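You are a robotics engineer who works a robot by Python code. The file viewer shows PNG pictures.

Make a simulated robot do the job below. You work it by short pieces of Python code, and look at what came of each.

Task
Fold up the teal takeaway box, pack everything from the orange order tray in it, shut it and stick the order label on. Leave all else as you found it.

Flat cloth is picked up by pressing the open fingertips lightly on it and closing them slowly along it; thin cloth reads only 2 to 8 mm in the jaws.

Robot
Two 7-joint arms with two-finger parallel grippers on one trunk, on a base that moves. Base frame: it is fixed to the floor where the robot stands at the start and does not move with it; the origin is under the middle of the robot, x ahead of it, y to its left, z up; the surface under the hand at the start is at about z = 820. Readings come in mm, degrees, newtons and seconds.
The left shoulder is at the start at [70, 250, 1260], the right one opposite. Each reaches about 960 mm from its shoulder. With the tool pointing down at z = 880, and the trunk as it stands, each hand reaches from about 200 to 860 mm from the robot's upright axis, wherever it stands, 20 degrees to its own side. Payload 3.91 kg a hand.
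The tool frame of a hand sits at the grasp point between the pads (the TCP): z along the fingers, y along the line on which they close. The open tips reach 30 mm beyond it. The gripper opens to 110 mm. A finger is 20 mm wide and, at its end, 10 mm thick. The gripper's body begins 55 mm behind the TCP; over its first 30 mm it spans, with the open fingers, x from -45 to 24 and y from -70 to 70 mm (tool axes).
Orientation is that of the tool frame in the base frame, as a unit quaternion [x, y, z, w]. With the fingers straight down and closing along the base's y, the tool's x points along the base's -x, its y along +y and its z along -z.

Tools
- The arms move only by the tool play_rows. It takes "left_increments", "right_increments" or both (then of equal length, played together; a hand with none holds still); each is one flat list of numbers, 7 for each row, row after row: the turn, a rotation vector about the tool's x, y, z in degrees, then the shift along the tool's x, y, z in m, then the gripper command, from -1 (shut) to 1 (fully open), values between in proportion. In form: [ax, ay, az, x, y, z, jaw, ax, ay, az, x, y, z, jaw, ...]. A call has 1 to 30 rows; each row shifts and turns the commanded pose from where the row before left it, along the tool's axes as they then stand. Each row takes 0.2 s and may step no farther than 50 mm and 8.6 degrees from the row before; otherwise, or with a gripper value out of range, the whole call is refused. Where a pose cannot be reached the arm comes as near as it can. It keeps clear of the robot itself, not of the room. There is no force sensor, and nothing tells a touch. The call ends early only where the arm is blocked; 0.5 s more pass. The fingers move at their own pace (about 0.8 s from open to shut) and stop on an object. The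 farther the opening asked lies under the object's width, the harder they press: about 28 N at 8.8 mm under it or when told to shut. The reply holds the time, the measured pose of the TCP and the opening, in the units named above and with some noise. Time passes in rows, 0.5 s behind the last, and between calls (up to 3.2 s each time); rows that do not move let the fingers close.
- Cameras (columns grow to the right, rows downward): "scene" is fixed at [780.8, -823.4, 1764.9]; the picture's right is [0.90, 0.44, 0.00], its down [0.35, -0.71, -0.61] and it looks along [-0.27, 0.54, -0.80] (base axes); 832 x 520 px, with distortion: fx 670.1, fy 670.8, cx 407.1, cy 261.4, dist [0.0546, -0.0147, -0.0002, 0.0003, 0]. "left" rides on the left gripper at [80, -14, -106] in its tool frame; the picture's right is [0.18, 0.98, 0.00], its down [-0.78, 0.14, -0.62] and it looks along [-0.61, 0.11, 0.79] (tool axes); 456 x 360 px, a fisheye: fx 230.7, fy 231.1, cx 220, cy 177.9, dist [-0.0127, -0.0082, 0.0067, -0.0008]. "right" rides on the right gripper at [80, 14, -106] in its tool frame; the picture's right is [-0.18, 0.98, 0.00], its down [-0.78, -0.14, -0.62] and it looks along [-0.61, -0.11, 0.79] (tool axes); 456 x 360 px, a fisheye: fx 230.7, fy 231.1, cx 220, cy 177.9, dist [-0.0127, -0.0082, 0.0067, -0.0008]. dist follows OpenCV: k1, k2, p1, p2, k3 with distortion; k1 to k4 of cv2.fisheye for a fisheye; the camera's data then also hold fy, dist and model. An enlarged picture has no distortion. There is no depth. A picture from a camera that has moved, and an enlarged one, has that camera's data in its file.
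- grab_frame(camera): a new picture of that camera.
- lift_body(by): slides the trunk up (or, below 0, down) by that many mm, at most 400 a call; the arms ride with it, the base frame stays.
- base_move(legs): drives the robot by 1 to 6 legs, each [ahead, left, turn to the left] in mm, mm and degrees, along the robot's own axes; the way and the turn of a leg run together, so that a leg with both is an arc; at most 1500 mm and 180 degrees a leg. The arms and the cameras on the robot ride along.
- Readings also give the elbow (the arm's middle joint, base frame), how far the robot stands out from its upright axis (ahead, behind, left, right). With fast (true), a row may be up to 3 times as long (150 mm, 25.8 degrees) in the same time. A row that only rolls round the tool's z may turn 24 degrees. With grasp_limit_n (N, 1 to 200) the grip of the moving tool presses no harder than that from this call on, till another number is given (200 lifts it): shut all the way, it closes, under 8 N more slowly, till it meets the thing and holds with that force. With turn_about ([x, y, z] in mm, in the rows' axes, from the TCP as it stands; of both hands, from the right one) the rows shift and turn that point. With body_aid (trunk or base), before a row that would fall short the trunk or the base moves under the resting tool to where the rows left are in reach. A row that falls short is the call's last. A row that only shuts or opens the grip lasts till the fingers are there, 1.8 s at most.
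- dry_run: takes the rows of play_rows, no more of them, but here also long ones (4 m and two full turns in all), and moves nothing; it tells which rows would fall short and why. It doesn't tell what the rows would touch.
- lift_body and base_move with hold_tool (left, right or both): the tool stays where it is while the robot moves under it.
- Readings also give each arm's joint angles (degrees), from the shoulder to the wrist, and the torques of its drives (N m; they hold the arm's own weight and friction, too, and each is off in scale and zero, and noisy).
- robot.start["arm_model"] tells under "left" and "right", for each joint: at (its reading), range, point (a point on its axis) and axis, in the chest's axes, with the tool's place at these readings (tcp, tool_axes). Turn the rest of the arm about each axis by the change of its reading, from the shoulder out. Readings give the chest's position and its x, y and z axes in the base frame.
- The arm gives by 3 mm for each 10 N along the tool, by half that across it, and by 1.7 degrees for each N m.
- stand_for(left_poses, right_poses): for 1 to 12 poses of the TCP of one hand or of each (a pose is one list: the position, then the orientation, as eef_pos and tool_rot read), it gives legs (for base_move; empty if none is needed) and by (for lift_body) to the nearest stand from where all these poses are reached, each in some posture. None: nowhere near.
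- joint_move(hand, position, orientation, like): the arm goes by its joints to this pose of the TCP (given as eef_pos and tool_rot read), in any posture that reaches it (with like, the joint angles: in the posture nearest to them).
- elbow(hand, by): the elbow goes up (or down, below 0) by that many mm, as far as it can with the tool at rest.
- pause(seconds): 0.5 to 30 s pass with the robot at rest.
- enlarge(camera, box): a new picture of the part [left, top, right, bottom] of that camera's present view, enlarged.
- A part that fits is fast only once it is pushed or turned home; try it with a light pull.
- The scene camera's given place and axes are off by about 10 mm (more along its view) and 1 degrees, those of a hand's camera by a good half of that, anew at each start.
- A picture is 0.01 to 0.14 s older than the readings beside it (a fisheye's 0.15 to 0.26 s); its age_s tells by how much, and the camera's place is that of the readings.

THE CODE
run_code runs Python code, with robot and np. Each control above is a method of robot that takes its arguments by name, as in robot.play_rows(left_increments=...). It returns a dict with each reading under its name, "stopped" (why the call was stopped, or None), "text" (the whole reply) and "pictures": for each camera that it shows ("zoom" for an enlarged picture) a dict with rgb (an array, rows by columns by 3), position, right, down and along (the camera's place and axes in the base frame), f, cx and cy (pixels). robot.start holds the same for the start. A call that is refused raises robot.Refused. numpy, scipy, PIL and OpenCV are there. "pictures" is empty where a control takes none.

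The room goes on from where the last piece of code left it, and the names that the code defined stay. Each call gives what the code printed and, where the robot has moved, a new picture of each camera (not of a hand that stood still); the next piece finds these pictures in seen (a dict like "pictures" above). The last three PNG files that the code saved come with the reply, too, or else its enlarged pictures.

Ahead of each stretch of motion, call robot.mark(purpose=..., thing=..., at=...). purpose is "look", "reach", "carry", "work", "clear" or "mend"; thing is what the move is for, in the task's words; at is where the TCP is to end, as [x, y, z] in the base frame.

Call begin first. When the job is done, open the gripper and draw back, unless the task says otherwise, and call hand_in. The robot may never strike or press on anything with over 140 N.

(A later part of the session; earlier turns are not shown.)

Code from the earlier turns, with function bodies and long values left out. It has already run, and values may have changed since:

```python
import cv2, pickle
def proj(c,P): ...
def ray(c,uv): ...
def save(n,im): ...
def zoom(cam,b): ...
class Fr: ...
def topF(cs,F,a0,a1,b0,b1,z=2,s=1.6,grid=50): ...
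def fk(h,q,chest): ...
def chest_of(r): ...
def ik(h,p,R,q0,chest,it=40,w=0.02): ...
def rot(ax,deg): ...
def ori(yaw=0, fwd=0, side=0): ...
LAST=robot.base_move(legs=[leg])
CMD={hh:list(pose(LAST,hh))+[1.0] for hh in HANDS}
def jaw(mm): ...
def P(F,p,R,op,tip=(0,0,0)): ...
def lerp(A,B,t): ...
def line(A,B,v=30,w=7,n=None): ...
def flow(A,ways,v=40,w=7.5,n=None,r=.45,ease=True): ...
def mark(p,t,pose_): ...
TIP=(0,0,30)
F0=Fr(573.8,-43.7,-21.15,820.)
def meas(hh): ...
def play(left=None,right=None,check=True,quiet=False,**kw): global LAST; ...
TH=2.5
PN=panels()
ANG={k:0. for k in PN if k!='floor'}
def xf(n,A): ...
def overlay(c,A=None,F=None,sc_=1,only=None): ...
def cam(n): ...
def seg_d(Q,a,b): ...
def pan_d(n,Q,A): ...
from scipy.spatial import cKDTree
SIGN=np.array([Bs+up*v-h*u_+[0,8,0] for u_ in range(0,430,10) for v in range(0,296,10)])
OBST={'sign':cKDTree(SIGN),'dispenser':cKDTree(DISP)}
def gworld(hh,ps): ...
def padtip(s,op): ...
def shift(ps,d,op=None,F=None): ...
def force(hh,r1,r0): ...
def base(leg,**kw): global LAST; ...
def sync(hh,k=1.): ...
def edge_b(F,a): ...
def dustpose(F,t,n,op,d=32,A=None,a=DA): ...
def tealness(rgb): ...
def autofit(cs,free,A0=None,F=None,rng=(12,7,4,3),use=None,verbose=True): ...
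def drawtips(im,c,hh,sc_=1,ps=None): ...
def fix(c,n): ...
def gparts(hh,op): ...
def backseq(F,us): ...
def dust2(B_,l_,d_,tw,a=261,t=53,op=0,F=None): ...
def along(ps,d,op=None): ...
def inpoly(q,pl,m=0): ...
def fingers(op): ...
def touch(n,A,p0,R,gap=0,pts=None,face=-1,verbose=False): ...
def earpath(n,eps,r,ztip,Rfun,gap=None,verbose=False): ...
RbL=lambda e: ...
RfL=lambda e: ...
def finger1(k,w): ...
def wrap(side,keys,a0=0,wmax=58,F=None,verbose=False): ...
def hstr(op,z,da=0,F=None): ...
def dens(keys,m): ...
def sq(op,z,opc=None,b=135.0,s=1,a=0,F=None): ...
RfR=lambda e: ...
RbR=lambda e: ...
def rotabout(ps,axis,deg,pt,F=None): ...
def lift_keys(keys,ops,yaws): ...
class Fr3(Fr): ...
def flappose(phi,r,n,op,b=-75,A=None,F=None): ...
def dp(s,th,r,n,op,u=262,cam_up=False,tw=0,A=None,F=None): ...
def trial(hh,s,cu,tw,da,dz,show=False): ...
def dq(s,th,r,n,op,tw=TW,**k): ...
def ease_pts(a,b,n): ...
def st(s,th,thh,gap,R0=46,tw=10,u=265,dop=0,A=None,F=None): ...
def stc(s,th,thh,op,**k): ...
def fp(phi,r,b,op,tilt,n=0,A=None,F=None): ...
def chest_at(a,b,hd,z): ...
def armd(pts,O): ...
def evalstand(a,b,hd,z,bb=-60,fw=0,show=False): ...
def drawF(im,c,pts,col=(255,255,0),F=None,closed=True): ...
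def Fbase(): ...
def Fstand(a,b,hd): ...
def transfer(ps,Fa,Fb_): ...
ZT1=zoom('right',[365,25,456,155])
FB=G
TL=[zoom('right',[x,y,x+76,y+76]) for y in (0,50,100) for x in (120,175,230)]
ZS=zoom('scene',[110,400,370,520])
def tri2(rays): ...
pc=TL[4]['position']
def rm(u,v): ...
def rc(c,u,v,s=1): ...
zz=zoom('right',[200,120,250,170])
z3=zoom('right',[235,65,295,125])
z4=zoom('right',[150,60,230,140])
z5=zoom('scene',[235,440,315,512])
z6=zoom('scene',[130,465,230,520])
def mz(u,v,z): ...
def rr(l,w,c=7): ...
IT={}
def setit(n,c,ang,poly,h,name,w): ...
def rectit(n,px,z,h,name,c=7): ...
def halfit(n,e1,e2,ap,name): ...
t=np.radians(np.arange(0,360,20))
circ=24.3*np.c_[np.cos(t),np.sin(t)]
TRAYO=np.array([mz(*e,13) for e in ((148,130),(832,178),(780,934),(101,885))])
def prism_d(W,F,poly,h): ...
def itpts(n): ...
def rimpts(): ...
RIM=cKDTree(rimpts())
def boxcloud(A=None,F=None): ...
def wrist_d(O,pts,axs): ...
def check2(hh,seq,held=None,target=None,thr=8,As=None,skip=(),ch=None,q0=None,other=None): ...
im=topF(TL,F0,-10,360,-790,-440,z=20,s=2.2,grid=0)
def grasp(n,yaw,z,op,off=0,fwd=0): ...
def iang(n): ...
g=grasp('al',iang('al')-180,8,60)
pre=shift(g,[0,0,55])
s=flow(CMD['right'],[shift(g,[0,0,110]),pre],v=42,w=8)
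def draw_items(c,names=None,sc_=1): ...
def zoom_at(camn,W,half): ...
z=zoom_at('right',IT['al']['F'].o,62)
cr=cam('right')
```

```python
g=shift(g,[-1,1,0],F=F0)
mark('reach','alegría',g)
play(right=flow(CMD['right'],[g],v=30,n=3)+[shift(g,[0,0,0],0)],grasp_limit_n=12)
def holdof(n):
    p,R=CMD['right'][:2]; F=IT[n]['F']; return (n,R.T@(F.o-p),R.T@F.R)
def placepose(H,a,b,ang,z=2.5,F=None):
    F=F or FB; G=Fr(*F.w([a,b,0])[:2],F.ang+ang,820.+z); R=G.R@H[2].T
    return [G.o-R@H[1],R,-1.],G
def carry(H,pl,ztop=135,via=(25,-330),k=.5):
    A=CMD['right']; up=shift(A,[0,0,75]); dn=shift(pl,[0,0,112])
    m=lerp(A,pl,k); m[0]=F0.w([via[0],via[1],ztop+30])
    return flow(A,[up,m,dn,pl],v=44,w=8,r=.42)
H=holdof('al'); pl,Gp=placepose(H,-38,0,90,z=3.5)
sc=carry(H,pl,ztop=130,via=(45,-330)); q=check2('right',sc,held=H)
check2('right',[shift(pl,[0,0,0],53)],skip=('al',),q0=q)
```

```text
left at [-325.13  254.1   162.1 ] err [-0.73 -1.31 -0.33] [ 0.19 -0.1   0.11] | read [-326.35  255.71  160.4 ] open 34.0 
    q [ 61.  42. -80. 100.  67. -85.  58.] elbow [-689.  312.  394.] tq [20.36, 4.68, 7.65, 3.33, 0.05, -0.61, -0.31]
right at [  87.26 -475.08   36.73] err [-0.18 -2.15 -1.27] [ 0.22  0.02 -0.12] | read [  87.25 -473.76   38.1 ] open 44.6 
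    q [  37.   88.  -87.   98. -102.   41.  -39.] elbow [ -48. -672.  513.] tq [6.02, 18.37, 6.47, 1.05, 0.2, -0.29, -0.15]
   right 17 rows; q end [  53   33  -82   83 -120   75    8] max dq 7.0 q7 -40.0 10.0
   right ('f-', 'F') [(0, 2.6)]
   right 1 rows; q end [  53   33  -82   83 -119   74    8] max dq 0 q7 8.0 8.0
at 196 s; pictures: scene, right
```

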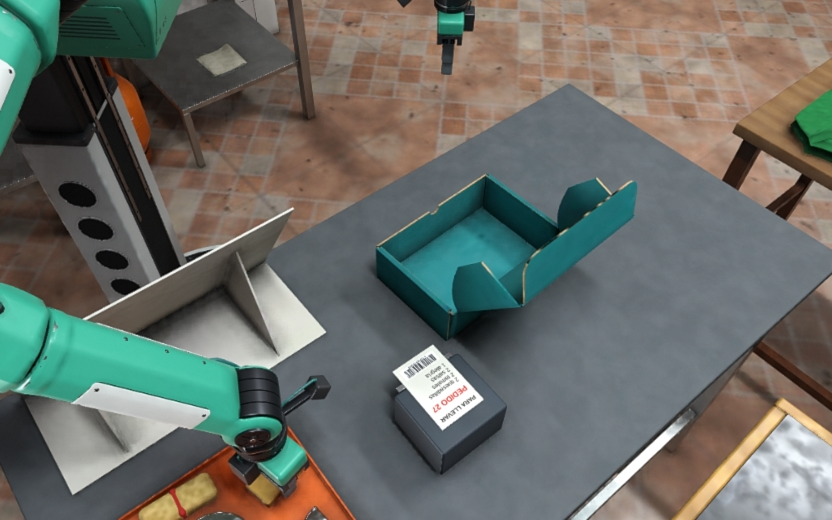

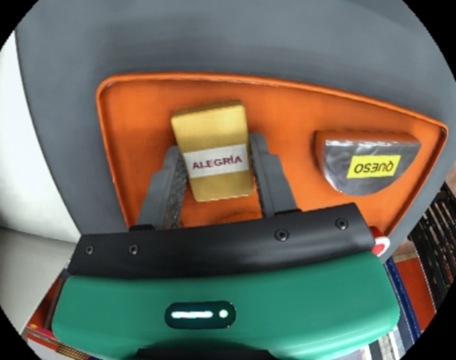

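```python
def asheld(seq,w): return [[p[0],p[1],jaw(w)] for p in seq]
H=holdof('al'); pl,Gp=placepose(H,24,-60,180,z=3.5)
print(FB.l(pl[0]),np.round(FB.R.T@pl[1],2))
sc=carry(H,pl,ztop=140,via=(35,-330),k=.4); q=check2('right',asheld(sc,45),held=H)
check2('right',[shift(pl,[0,0,0],55)],skip=('al',),q0=q)
print([tuple(np.round(F0.l(p[0])).astype(int).tolist()) for p in sc])
```

```text
[ 22.86 -60.83  38.5 ] [[-1. -0.  0.]
 [-0.  1.  0.]
 [ 0.  0. -1.]]
   right ('arm', 'box') [(16, 24)]
   right 17 rows; q end [  54   42  -83   84 -116   71  -89] max dq 7.0 q7 -89.0 -39.0
   right ('arm', 'box') [(0, 24)]
   right 1 rows; q end [  54   42  -83   84 -116   70  -89] max dq 0 q7 -89.0 -89.0
[(94, -534, 53), (94, -534, 84), (89, -514, 117), (77, -476, 129), (66, -437, 140), (55, -398, 151), (46, -359, 159), (39, -319, 164), (35, -282, 165), (34, -249, 162), (34, -216, 159), (34, -183, 156), (34, -150, 153), (33, -124, 126), (33, -121, 84), (33, -121, 53), (33, -121, 38)]
at 196 s; pictures: none, as the robot has not moved
```

```python
mark('carry','alegría',pl)
play(right=sc)
IT['al']['F']=Gp
def look_box():
    cs=zoom('scene',[360,150,660,345]); cr=cam('right')
    c1=dict(cs); c1['rgb']=overlay(cs,only=['floor','F','B','sL','sR','lid','dL','dR']); c2=dict(cr); 
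    save('s.png',draw_items(c1)); save('r.png',draw_items(dict(cr,rgb=overlay(cr,only=['floor','F','B','sL','sR'])),sc_=2)); return cs,cr
cs,cr=look_box()
```

```text
left at [-325.67  253.58  162.27] err [-1.27 -1.84 -0.15] [0.19 0.06 0.08] | read [-326.3   256.38  161.  ] open 34.0 
    q [ 61.  42. -80. 101.  67. -85.  58.] elbow [-692.  313.  394.] tq [20.55, 4.12, 7.75, 3.73, 0.04, -0.63, -0.31]
right at [ 20.74 -61.97  40.09] err [-2.12 -1.14  1.59] [-0.34  0.17 -0.1 ] | read [ 19.39 -61.3   40.2 ] open 44.6 
    q [  55.   43.  -85.   86. -115.   70.  -88.] elbow [  12. -410.  369.] tq [20.15, 6.14, 8.54, 4.18, 0.29, -0.09, -0.12]
at 200 s; pictures: scene, right, s.png, r.png
```

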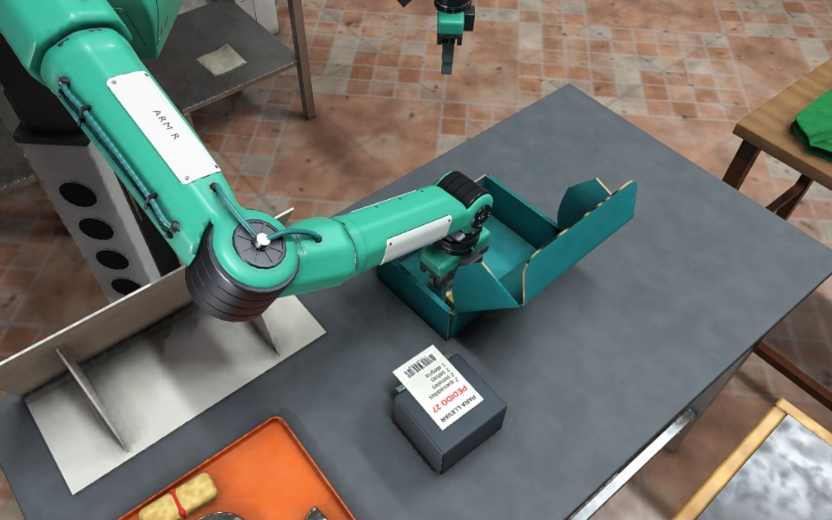

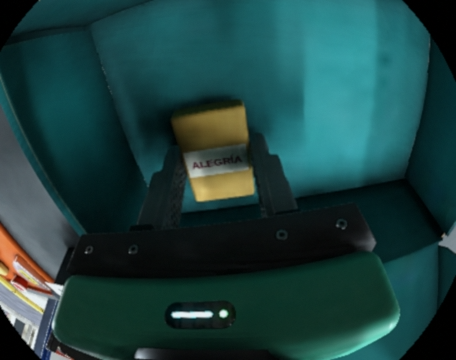

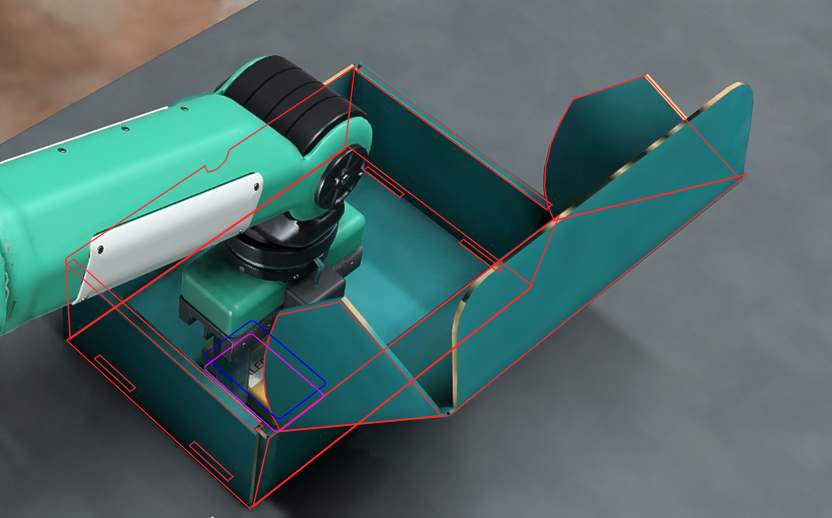

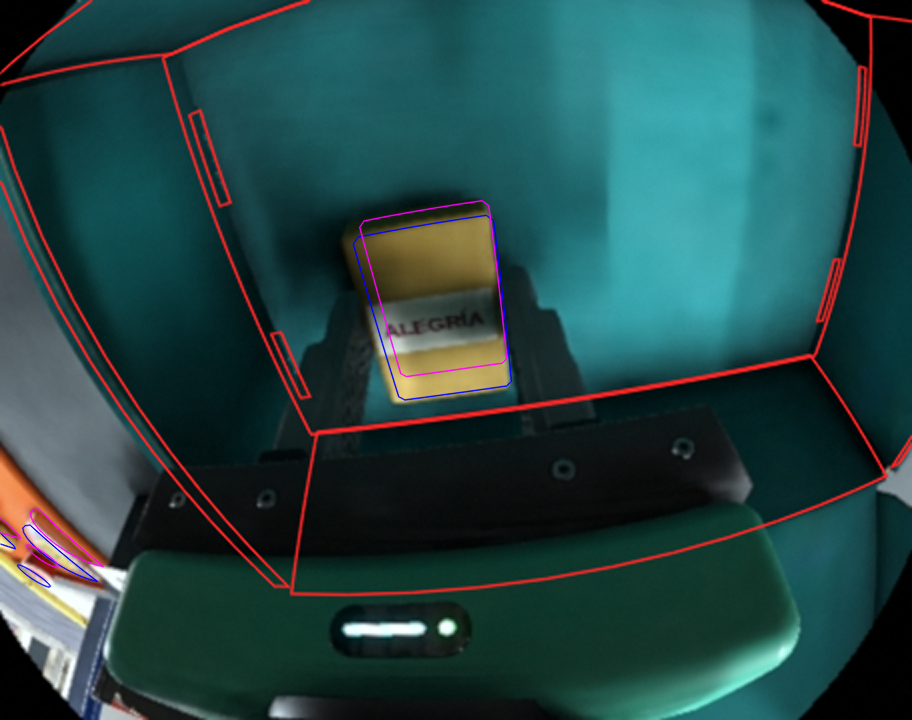

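```python
def fetch(rel,g,ztop=125,via=(50,-330),k=.55):
    op=(g[2]+1)*55; o0=(rel[2]+1)*55
    l=FB.l(rel[0]); up=shift(rel,[0,0,max(70,142-l[2])]); dn=shift(g,[0,0,70])
    m=lerp(rel,g,k); m[0]=F0.w([via[0],via[1],ztop+30]); m[2]=g[2]
    s=flow(rel,[up,m,dn,g],v=46,w=8,r=.42)
    for p in s: p[2]=rel[2] if (FB.l(p[0])[1]>-150 and FB.l(p[0])[2]<130) else g[2]
    return s
set_=shift(CMD['right'],[0,0,-2.5]); rel=shift(set_,[0,0,0],55)
IT['al']['F']=Fr(*FB.w([22,-62,0])[:2],FB.ang,822.5)
for yaw in (-60,-75):
    g=grasp('sg',yaw,14,63); s=fetch(rel,g,ztop=130,via=(55,-330)); print(yaw); q=check2('right',s,skip=('al',))
```

```text
-60
   right ('f+', 'sg') [(16, 7.6), (17, 7.6)]
   right ('f-', 'sg') [(16, 7.6), (17, 7.6)]
   right 18 rows; q end [  39   94 -100   83  -72   31  -97] max dq 7.0 q7 -97.0 -65.0
-75
   right ('arm', 'box') [(0, 30)]
   right ('f+', 'sg') [(17, 7.4), (18, 7.3)]
   right ('f-', 'sg') [(17, 7.4), (18, 7.3)]
   right 19 rows; q end [ 39  94 -99  83 -72  31 -82] max dq 7.0 q7 -88.0 -56.0
at 200 s; pictures: none, as the robot has not moved
```

```python
g=shift(grasp('sg',-60,14,63),[0,1,0],F=F0); s=fetch(rel,g,ztop=130,via=(55,-330))
mark('clear','alegría',rel); play(right=[set_,rel],quiet=True)
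mark('reach','green salsa cup',g); play(right=s+[shift(g,[0,0,0],0)])
cr=cam('right'); save('r.png',draw_items(cr,sc_=2))
cs=zoom('scene',[360,150,660,345]); save('s.png',draw_items(dict(cs,rgb=overlay(cs,only=['floor','F','B','sL','sR','lid','dL','dR']))))
```

```text
left at [-325.03  254.39  161.97] err [-0.63 -1.03 -0.46] [ 0.11 -0.06  0.01] | read [-325.44  255.32  161.2 ] open 34.0 
    q [ 61.  42. -80. 100.  67. -85.  57.] elbow [-692.  312.  394.] tq [20.34, 4.21, 7.81, 3.14, 0.04, -0.63, -0.29]
right at [ 118.33 -632.32   40.6 ] err [-2.22 -1.43 -3.4 ] [ 0.12  0.38 -0.17] | read [ 118.61 -631.09   42.6 ] open 48.0 
    q [  40.   94. -101.   84.  -72.   31.  -96.] elbow [ -71. -698.  547.] tq [3.66, 19.79, 4.66, -1.92, 0.24, -0.16, -0.13]
at 206 s; pictures: scene, right, r.png, s.png
```

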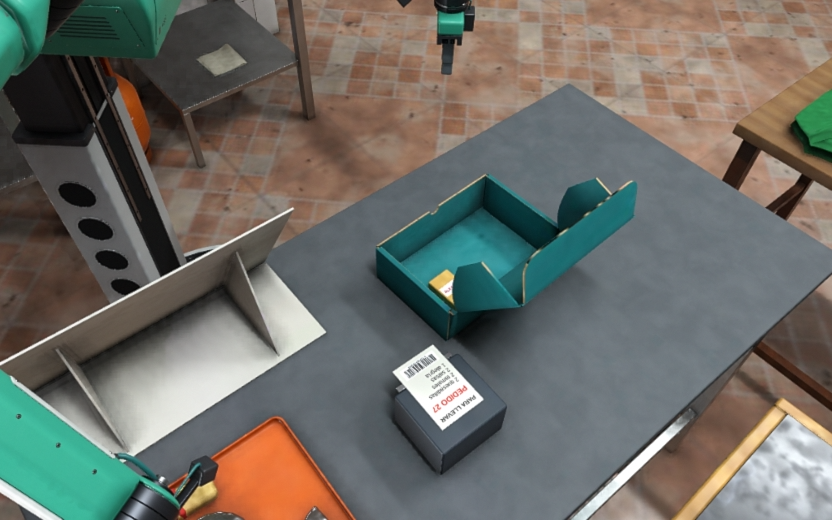

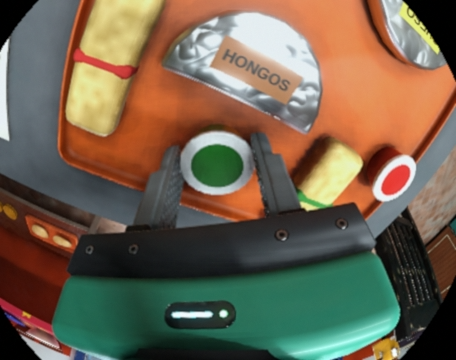

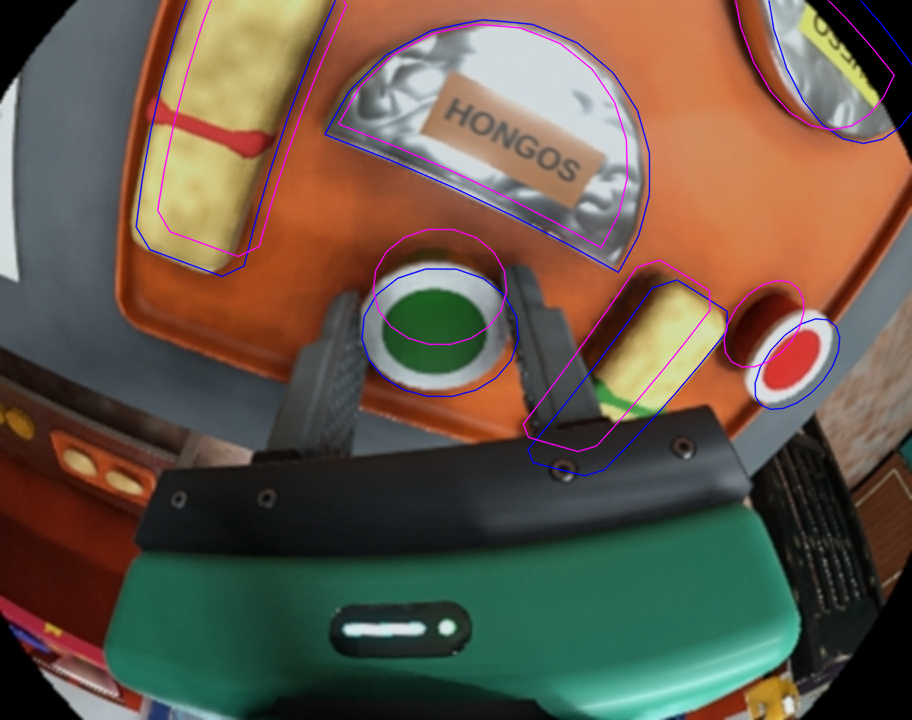

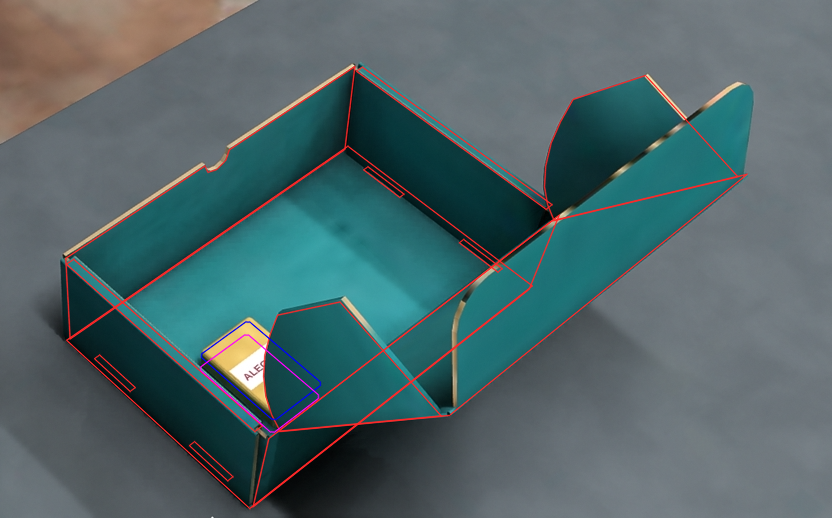

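```python
EB=np.array([-2,-1,1.5])
def holdof(n,dx=0):
    p,R=meas('right'); R=CMD['right'][1]; F=IT[n]['F']; t=R.T@(F.o-p); t[1]=0; t[0]+=dx; return (n,t,R.T@F.R)
def placeyaw(H,a,b,yaw,z=2.5,fwd=0):
    R=FB.R@rot('z',yaw)@ori(0,fwd); o=FB.w([a,b,z]); RI=R@H[2]
    return [o-R@H[1]-FB.R@EB,R,-1.],Fr(o[0],o[1],np.degrees(np.arctan2(RI[1,0],RI[0,0])),o[2])
H=holdof('sg',dx=2); print(H[1]); pl,Gp=placeyaw(H,-47,42,0,z=2.5)
sc=carry(H,pl,ztop=145,via=(30,-330),k=.35); q=check2('right',asheld(sc,48),held=H)
check2('right',[shift(pl,[0,0,0],58)],skip=('sg',),q0=q)
print([tuple(np.round(F0.l(p[0])).astype(int).tolist()) for p in sc])
```

```text
[ 0.78  0.   38.6 ]
   right 22 rows; q end [  57   27  -85   77 -117   73  -82] max dq 7.0 q7 -95.0 -56.0
   right 1 rows; q end [  57   27  -86   77 -117   73  -82] max dq 0 q7 -82.0 -82.0
[(126, -692, 59), (126, -692, 91), (120, -669, 122), (109, -628, 129), (98, -588, 135), (88, -547, 141), (77, -506, 148), (66, -466, 154), (55, -425, 160), (45, -384, 164), (35, -343, 167), (26, -301, 168), (16, -260, 168), (8, -218, 166), (-1, -177, 164), (-9, -135, 160), (-17, -94, 157), (-26, -52, 154), (-32, -21, 128), (-33, -17, 86), (-33, -17, 54), (-33, -17, 40)]
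at 206 s; pictures: none, as the robot has not moved
```

```python
mark('carry','green salsa cup',pl)
play(right=sc)
IT['sg']['F']=Gp
cs,cr=look_box()
rel=shift(pl,[0,0,0],58)
g=grasp('qh',iang('qh'),9.5,70); s=fetch(rel,g,ztop=150,via=(30,-330),k=.5); q=check2('right',s,skip=('sg',))
```

```text
left at [-326.47  254.66  161.16] err [-2.07 -0.75 -1.26] [ 0.19 -0.07 -0.01] | read [-327.5   256.44  159.3 ] open 34.0 
    q [ 61.  42. -80. 101.  67. -85.  58.] elbow [-691.  312.  396.] tq [19.53, 4.22, 7.39, 3.12, 0.02, -0.59, -0.4]
right at [-46.83  41.86  40.56] err [-2.6  -1.14  0.96] [-0.1   0.08 -0.25] | read [-47.14  43.45  40.6 ] open 48.0 
    q [  57.   28.  -86.   79. -117.   73.  -81.] elbow [ -13. -310.  345.] tq [21.14, 3.31, 7.95, 3.93, 0.15, -0.23, -0.15]
   right 20 rows; q end [  43   91  -98   87  -85   35 -136] max dq 8.0 q7 -136.0 -77.0
at 211 s; pictures: scene, right, s.png, r.png
```

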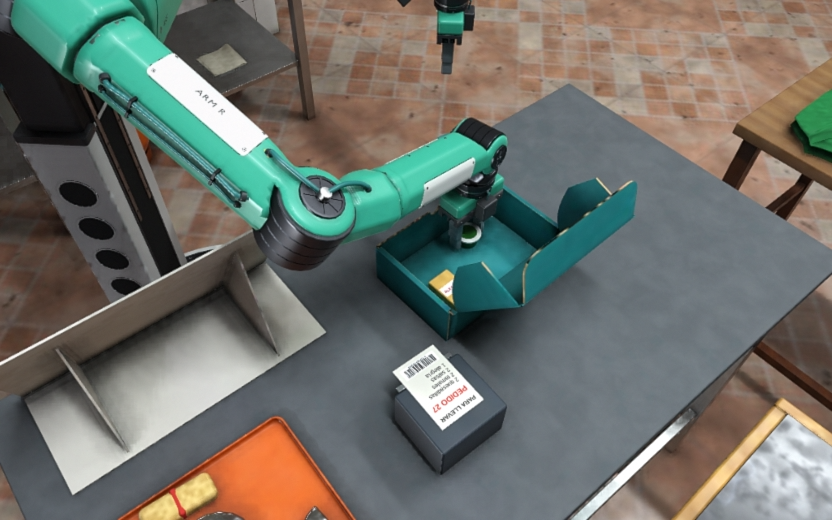

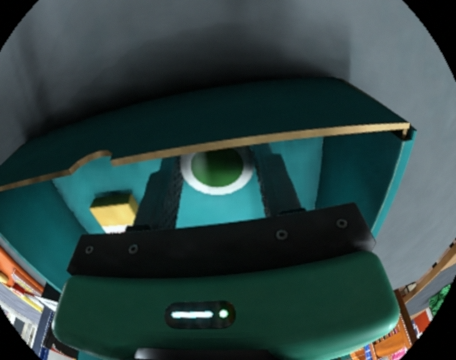

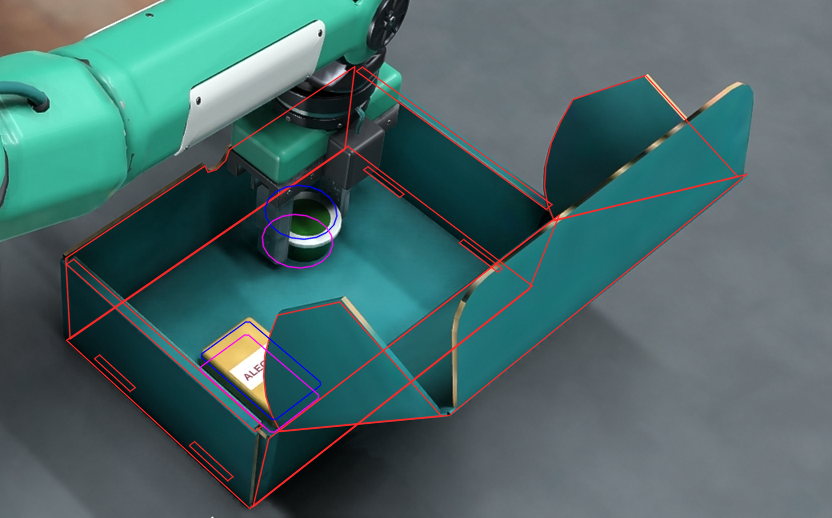

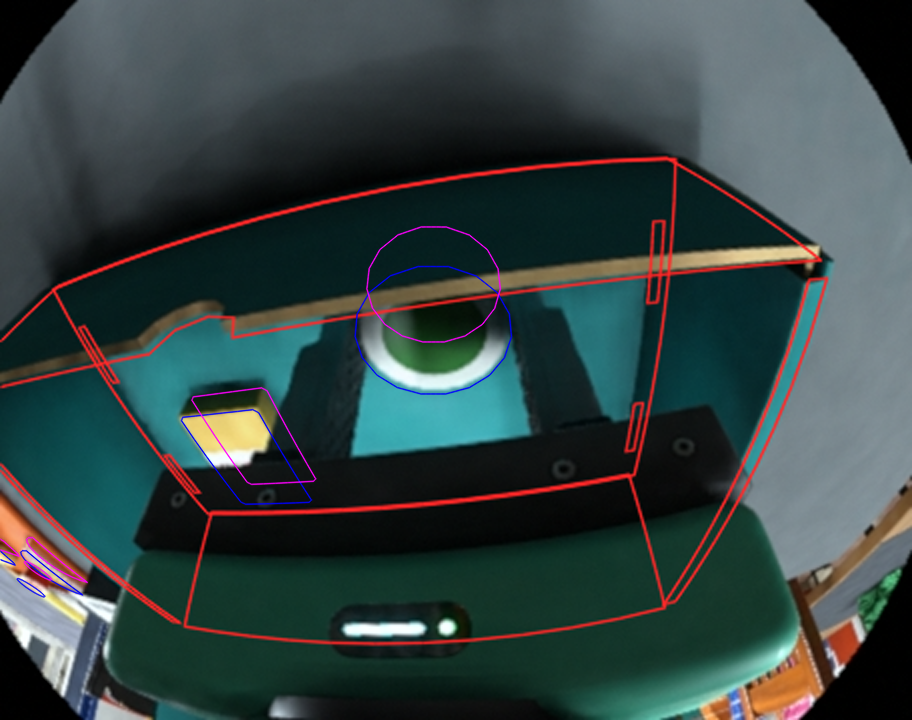

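```python
g=shift(grasp('qh',iang('qh'),9.5,70),[1.5,2,0],F=F0); s=fetch(rel,g,ztop=150,via=(30,-330),k=.5)
mark('clear','green salsa cup',rel); play(right=[rel],quiet=True)
mark('reach','quesadilla HONGOS',g); play(right=s+[shift(g,[0,0,0],0)])
def look_tray():
    cr=cam('right'); save('r.png',draw_items(cr,sc_=2))
    cs=zoom('scene',[360,150,660,345]); save('s.png',draw_items(dict(cs,rgb=overlay(cs,only=['floor','F','B','sL','sR','lid','dL','dR'])))); return cs,cr
cs,cr=look_tray()
H=holdof('qh'); print(H[1]); pl,Gp=placeyaw(H,27,-59,0,z=17)
sc=carry(H,pl,ztop=160,via=(15,-330),k=.5); q=check2('right',asheld(sc,53),held=H)
check2('right',[shift(pl,[0,0,0],62)],skip=('qh',),q0=q)
```

```text
left at [-325.61  254.16  161.83] err [-1.21 -1.25 -0.59] [ 0.03 -0.03  0.01] | read [-326.28  254.45  161.7 ] open 34.0 
    q [ 61.  42. -80. 100.  67. -85.  57.] elbow [-691.  313.  397.] tq [20.38, 4.75, 8.0, 3.39, -0.01, -0.65, -0.35]
right at [ 121.09 -561.74   40.35] err [-0.99 -0.54  0.85] [-0.01  0.1  -0.31] | read [ 119.91 -561.71   40.4 ] open 53.6 
    q [  43.   91.  -98.   88.  -86.   35. -136.] elbow [ -60. -681.  533.] tq [5.33, 17.82, 5.64, -0.3, 0.35, -0.3, -0.18]
[-0.22  0.   37.38]
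   right ('held', 'dR') [(13, 2.8)]
   right ('f-', 'al') [(17, 6.4)]
   right ('held', 'B') [(17, 7.9)]
   right ('held', 'al') [(17, -1.0)]
   right ('arm', 'box') [(17, 29)]
   right 18 rows; q end [  55   42  -82   84 -115   72  -90] max dq 8.0 q7 -135.0 -86.0
   right ('arm', 'box') [(0, 29)]
   right 1 rows; q end [  55   42  -83   84 -115   72  -90] max dq 0 q7 -90.0 -90.0
at 219 s; pictures: scene, right, r.png, s.png
```

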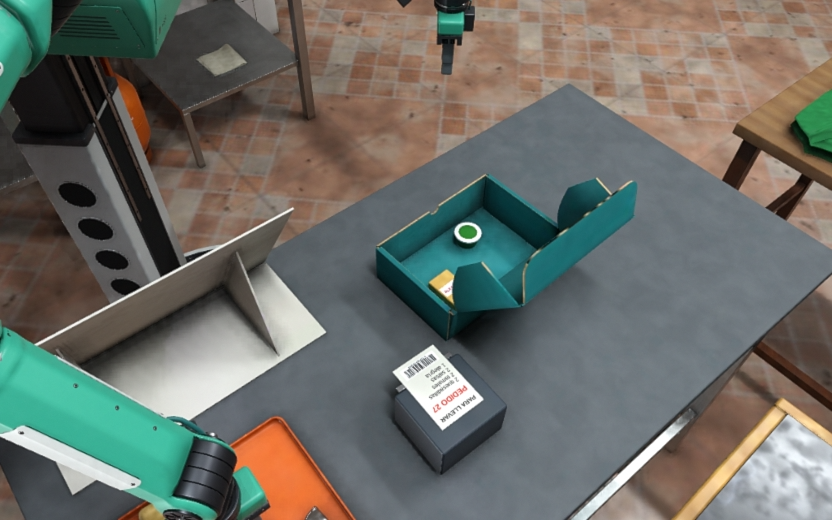

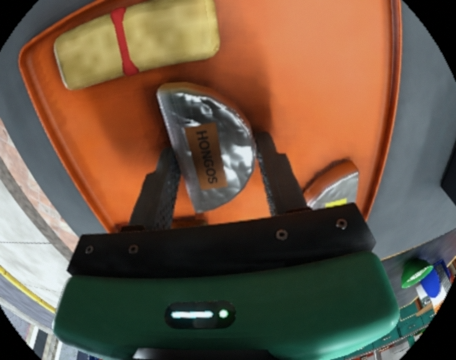

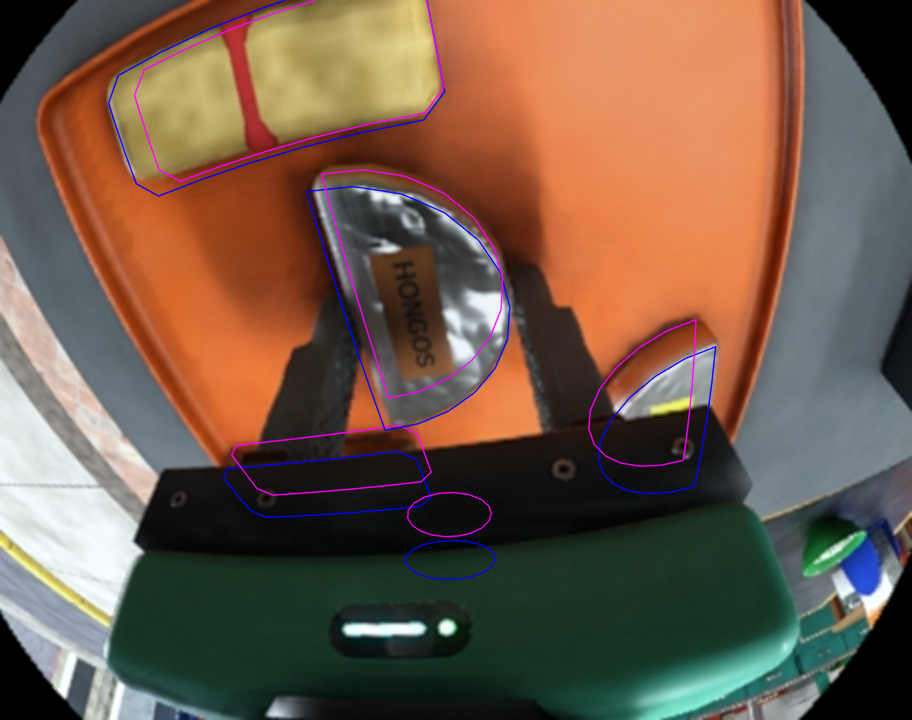

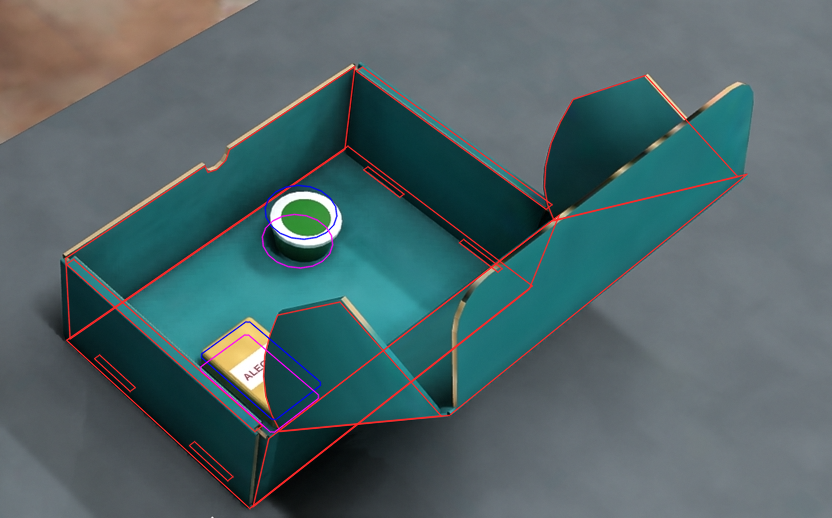

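```python
def carry(H,pl,ztop=135,via=(25,-330),k=.5,da=0,zd=112):
    A=CMD['right']; up=shift(A,[0,0,75]); dn=shift(pl,[da,0,zd])
    m=lerp(A,pl,k); m[0]=F0.w([via[0],via[1],ztop+30])
    return flow(A,[up,m,dn,pl],v=44,w=8,r=.42)
pl,Gp=placeyaw(H,26,-59,0,z=16.5)
sc=carry(H,pl,ztop=158,via=(8,-320),k=.5,da=-16,zd=102); q=check2('right',asheld(sc,53),held=H,thr=10)
print([tuple(np.round(FB.l(p[0])).astype(int).tolist()) for p in sc])
```

```text
right ('cam', 'sign') [(8, 9.5)]
   right ('f-', 'al') [(17, 5.9)]
   right ('held', 'B') [(17, 8.9)]
   right ('held', 'al') [(17, -1.5)]
   right ('arm', 'box') [(17, 29)]
   right 18 rows; q end [  55   42  -82   85 -115   72  -90] max dq 8.0 q7 -135.0 -84.0
[(122, -561, 54), (122, -561, 86), (113, -540, 119), (98, -502, 129), (82, -463, 138), (66, -425, 148), (51, -386, 157), (35, -348, 167), (21, -309, 175), (10, -268, 179), (5, -226, 179), (4, -183, 175), (7, -141, 168), (9, -99, 161), (14, -65, 140), (21, -58, 99), (25, -58, 67), (28, -58, 52)]
at 219 s; pictures: none, as the robot has not moved
```

```python
mark('carry','quesadilla HONGOS',pl)
play(right=sc)
IT['qh']['F']=Gp
cs,cr=look_box()
zc=zoom_at('right',IT['sg']['F'].w([0,0,28]),50); zs=zoom_at('scene',IT['sg']['F'].w([0,0,28]),25)
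save('z.png',np.hstack([draw_items(zc,['sg']),draw_items(zs,['sg'])[:456]]))
```

```text
left at [-326.31  254.33  161.78] err [-1.91 -1.09 -0.64] [ 0.25 -0.03 -0.07] | read [-326.91  254.95  161.2 ] open 34.0 
    q [ 61.  42. -80. 101.  67. -85.  58.] elbow [-693.  313.  391.] tq [19.75, 3.77, 7.91, 3.67, 0.03, -0.53, -0.35]
right at [ 27.6  -58.22  55.07] err [-0.19 -0.22  2.7 ] [-0.15 -0.08 -0.04] | read [ 26.65 -56.8   54.1 ] open 53.7 
    q [  56.   43.  -84.   87. -115.   71.  -88.] elbow [  15. -410.  371.] tq [17.85, 4.98, 7.25, 3.23, 0.27, -0.17, -0.19]
at 223 s; pictures: scene, right, s.png, r.png, z.png
```

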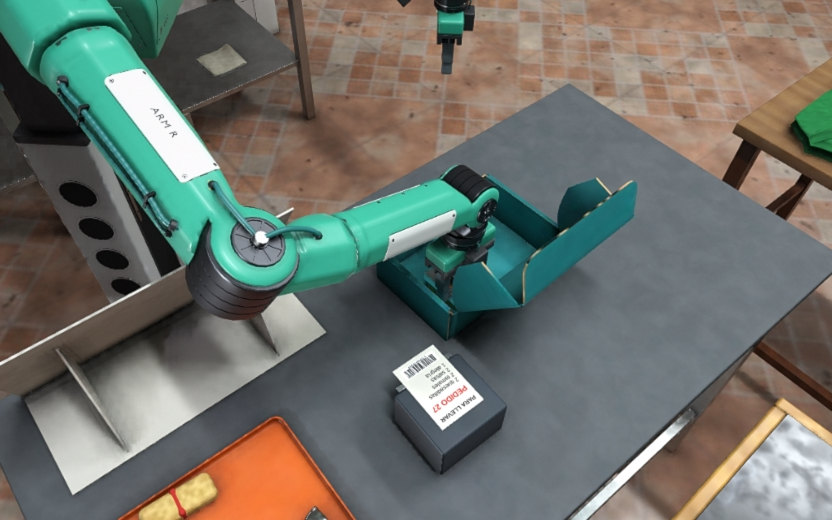

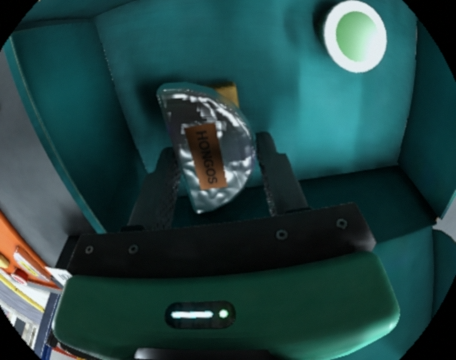

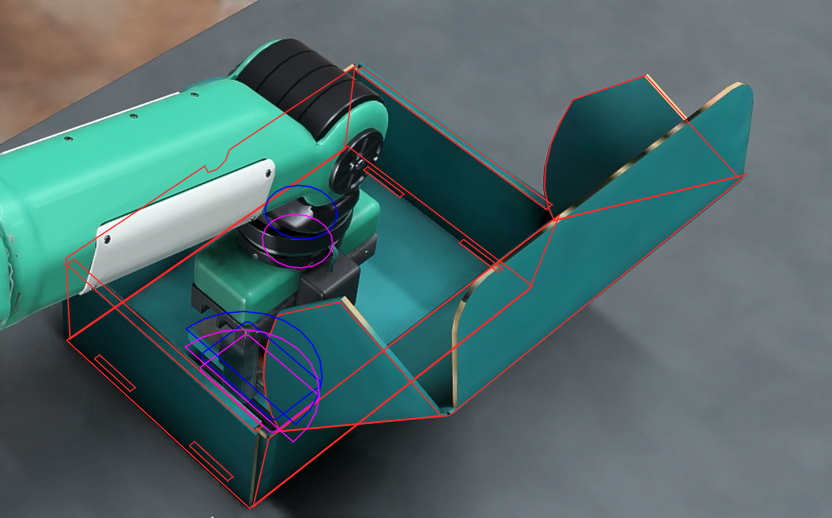

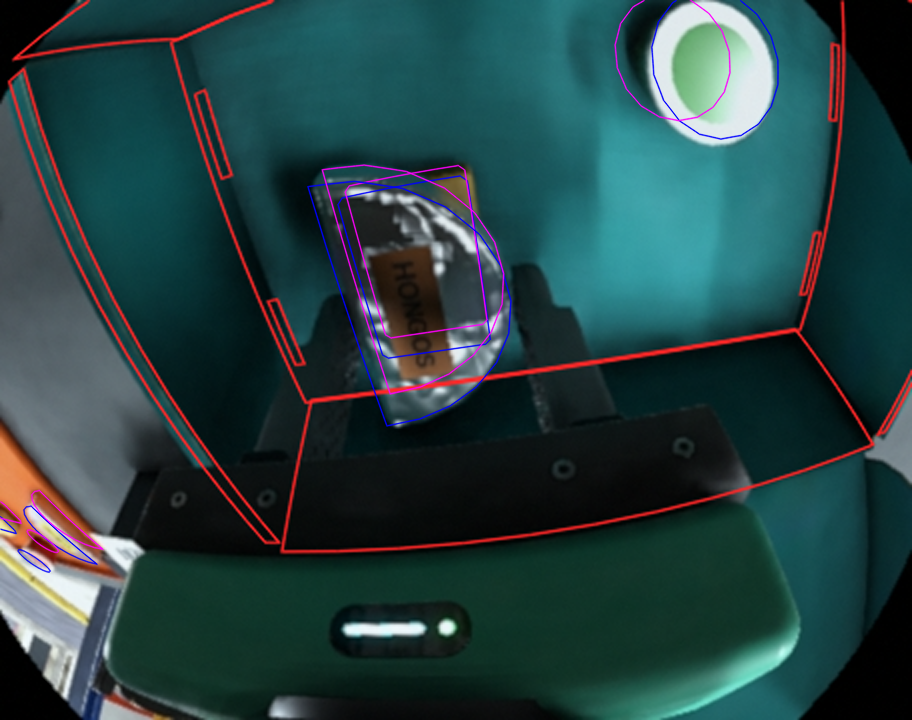

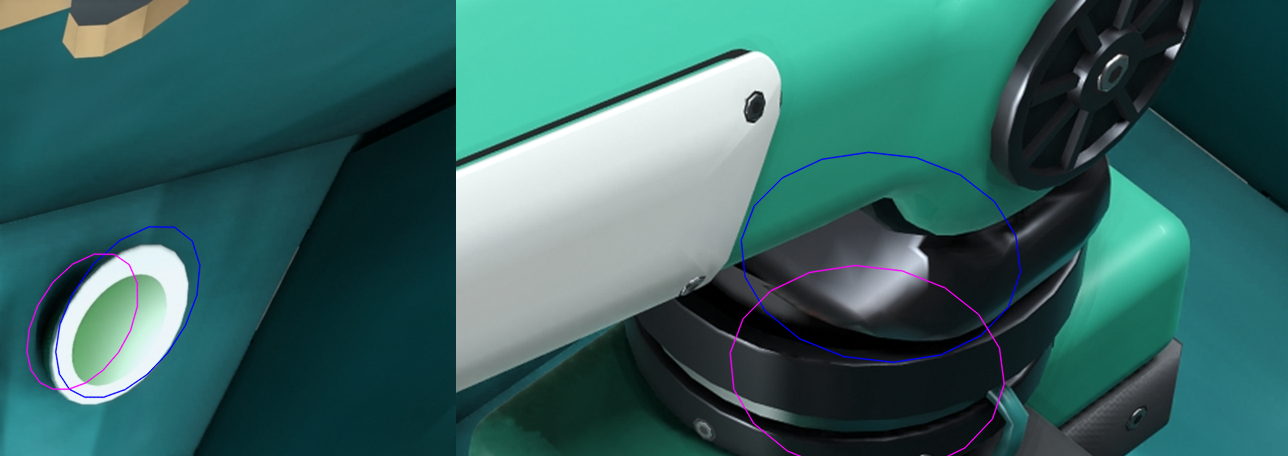

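```python
IT['sg']['F']=Fr(*FB.w([-43.5,42,0])[:2],FB.ang,822.5); IT['sg']['h']=IT['sr']['h']=28
IT['qh']['F']=Fr(*FB.w([27.5,-58,0])[:2],FB.ang,837.)
rel=shift(CMD['right'],[0,0,1],63)
g=shift(grasp('tr',iang('tr')-180,17,56),[1,1,0],F=F0); pre=shift(g,[0,0,22])
def fetch(rel,g,ztop=125,via=(50,-330),k=.55,zd=70,da=0):
    l=FB.l(rel[0]); up=shift(rel,[da,0,max(70,142-l[2])]); dn=shift(g,[0,0,zd])
    m=lerp(rel,g,k); m[0]=F0.w([via[0],via[1],ztop+30]); m[2]=g[2]
    s=flow(rel,[up,m,dn,g],v=46,w=8,r=.42)
    for p in s: p[2]=rel[2] if (FB.l(p[0])[1]>-150 and FB.l(p[0])[2]<130) else g[2]
    return s
s=fetch(rel,pre,ztop=140,via=(35,-330),k=.6,zd=55,da=-5); q=check2('right',s+[g],skip=('qh',))
```

```text
right ('f+', 'tr') [(19, 6.9)]
   right ('f-', 'rim') [(19, 3.7)]
   right ('f-', 'tr') [(19, 5.1)]
   right 20 rows; q end [ 35  98 -99 100 -97  26 -34] max dq 7.0 q7 -89.0 -33.0
at 223 s; pictures: none, as the robot has not moved
```

```python
mark('clear','quesadilla HONGOS',rel); play(right=[rel],quiet=True)
mark('reach','tamal with the red band',g); play(right=s)
cs,cr=look_tray()
z1=zoom('right',[120,60,300,240]); z2=zoom('scene',[100,440,260,520])
def drawrim(im,c,sc_=1):
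    W=RIM.data; W=W[(np.abs(W[:,2]-833.5)<.1)|(np.abs(W[:,2]-824)<.1)]; W=W[(W-c['position'])@c['along']>5]
    for u,v in (proj(c,W)+.5)*sc_-.5:
        if abs(u)<3000 and abs(v)<3000: cv2.circle(im,(int(u),int(v)),1,(0,255,0),-1)
    return im
save('r.png',drawtips(drawrim(draw_items(z1,['tr'],2),z1,2),z1,'right',2)); save('z.png',drawrim(draw_items(z2,['tr']),z2))
```

```text
left at [-325.07  253.22  161.69] err [-0.67 -2.2  -0.73] [0.14 0.06 0.03] | read [-325.09  255.24  160.8 ] open 34.0 
    q [ 61.  42. -80. 100.  67. -85.  57.] elbow [-690.  317.  396.] tq [20.72, 5.34, 7.72, 3.59, 0.01, -0.62, -0.28]
right at [  36.68 -588.75   67.6 ] err [ 1.65  0.98 -1.4 ] [ 0.16  0.32 -0.25] | read [  35.48 -586.19   68.9 ] open 55.9 
    q [ 37. 101. -99. 104. -97.  28. -35.] elbow [ -93. -711.  584.] tq [2.37, 19.22, 4.83, 0.12, 0.1, -0.1, -0.09]
at 228 s; pictures: scene, right, s.png, r.png, z.png
```

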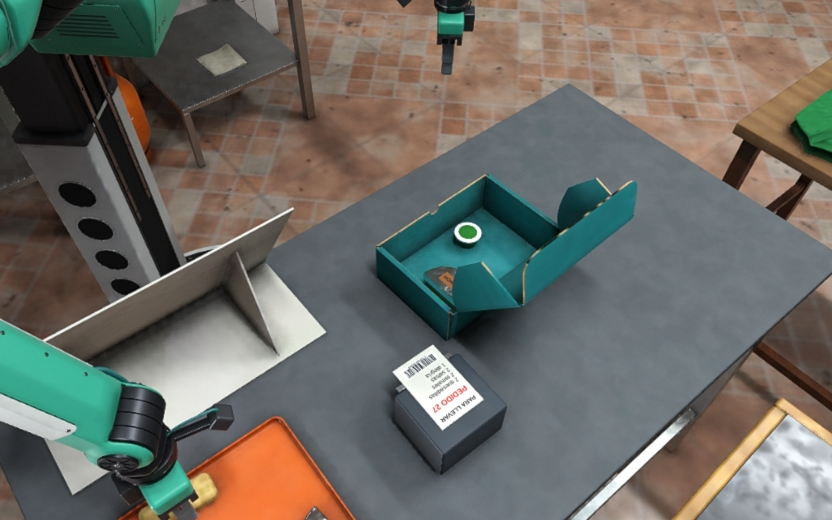

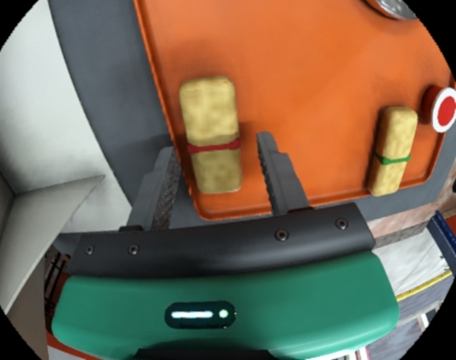

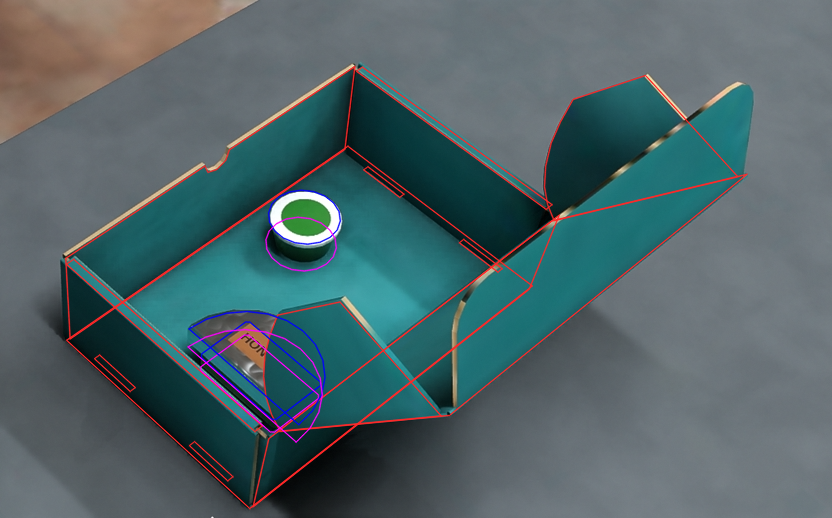

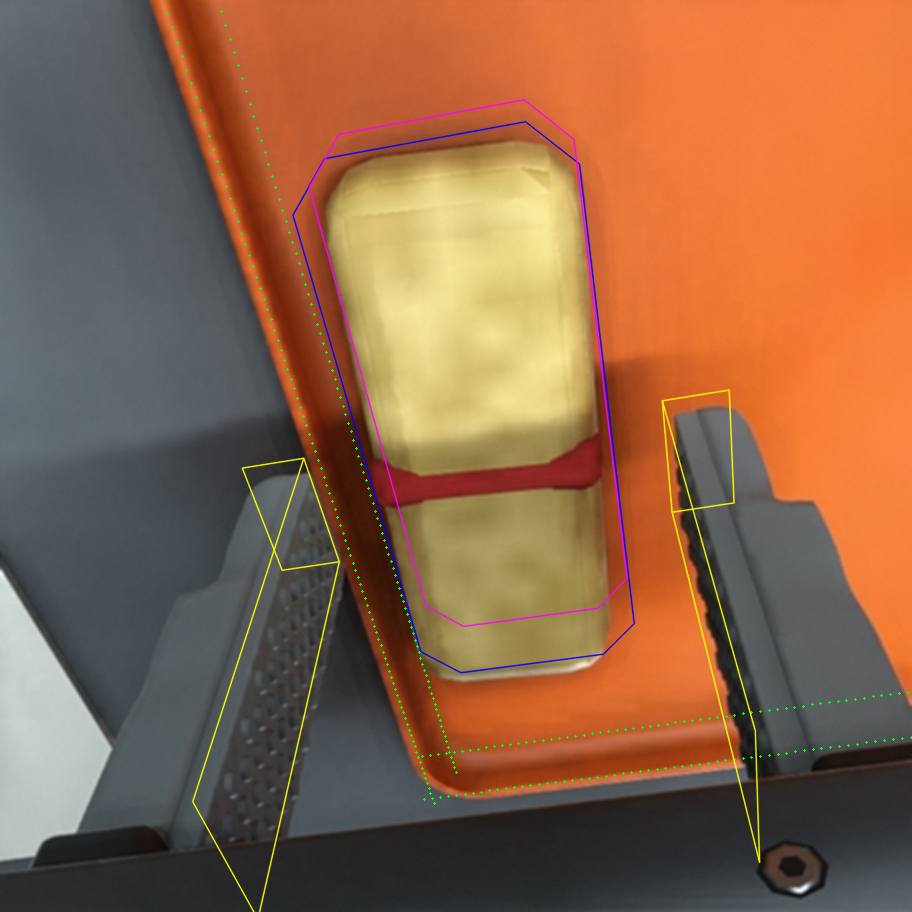

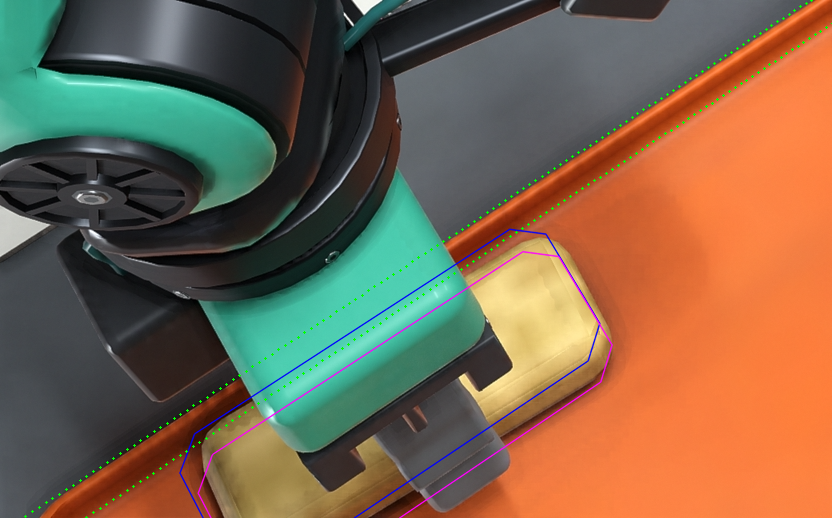

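```python
IT['tr']['poly']=rr(99,40.5,6); IT['tg']['poly']=rr(99,40.5,6)
IT['tr']['F']=Fr(*F0.w([41.3,-652.5,0])[:2],IT['tr']['F'].ang,823.)
g0=shift(grasp('tr',iang('tr')-180,18,50),[-1.2,-.5,0],F=F0)
g1=shift(g0,[5.5,-.4,-1.5],F=F0); g2=shift(g0,[8.5,-.7,-4],F=F0); g3=shift(g0,[9,-.7,-8],F=F0)
s=line(CMD['right'],g0,n=2)+[g1,g2,g3,shift(g3,[0,0,0],0)]
check2('right',s[:-1],skip=('tr',),thr=4)
mark('reach','tamal with the red band',g3); play(right=s)
p,R=meas('right'); IT['tr']['F']=Fr(p[0],p[1],IT['tr']['F'].ang,823.)
cs,cr=look_tray()
z1=zoom('right',[120,60,300,240]); save('z.png',drawrim(draw_items(z1,['tr'],1.5),z1,1.5))
```

```text
right ('f-', 'rim') [(2, 3.8), (4, 2.8)]
   right 5 rows; q end [ 34  96 -99  98 -95  26 -36] max dq 1.0 q7 -36.0 -34.0
left at [-325.18  253.28  161.8 ] err [-0.78 -2.13 -0.62] [0.14 0.05 0.03] | read [-325.09  255.24  160.9 ] open 34.0 
    q [ 61.  42. -80. 100.  67. -85.  57.] elbow [-690.  317.  396.] tq [20.22, 4.55, 7.45, 3.38, 0.02, -0.62, -0.33]
right at [  44.11 -592.46   38.93] err [ 0.95  0.78 -1.07] [ 0.23  0.02 -0.07] | read [  43.19 -592.06   38.7 ] open 39.4 
    q [  36.   97. -100.   99.  -95.   26.  -36.] elbow [ -77. -701.  564.] tq [3.04, 19.61, 4.56, -0.31, 0.12, -0.15, -0.08]
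at 231 s; pictures: scene, right, r.png, s.png, z.png
```

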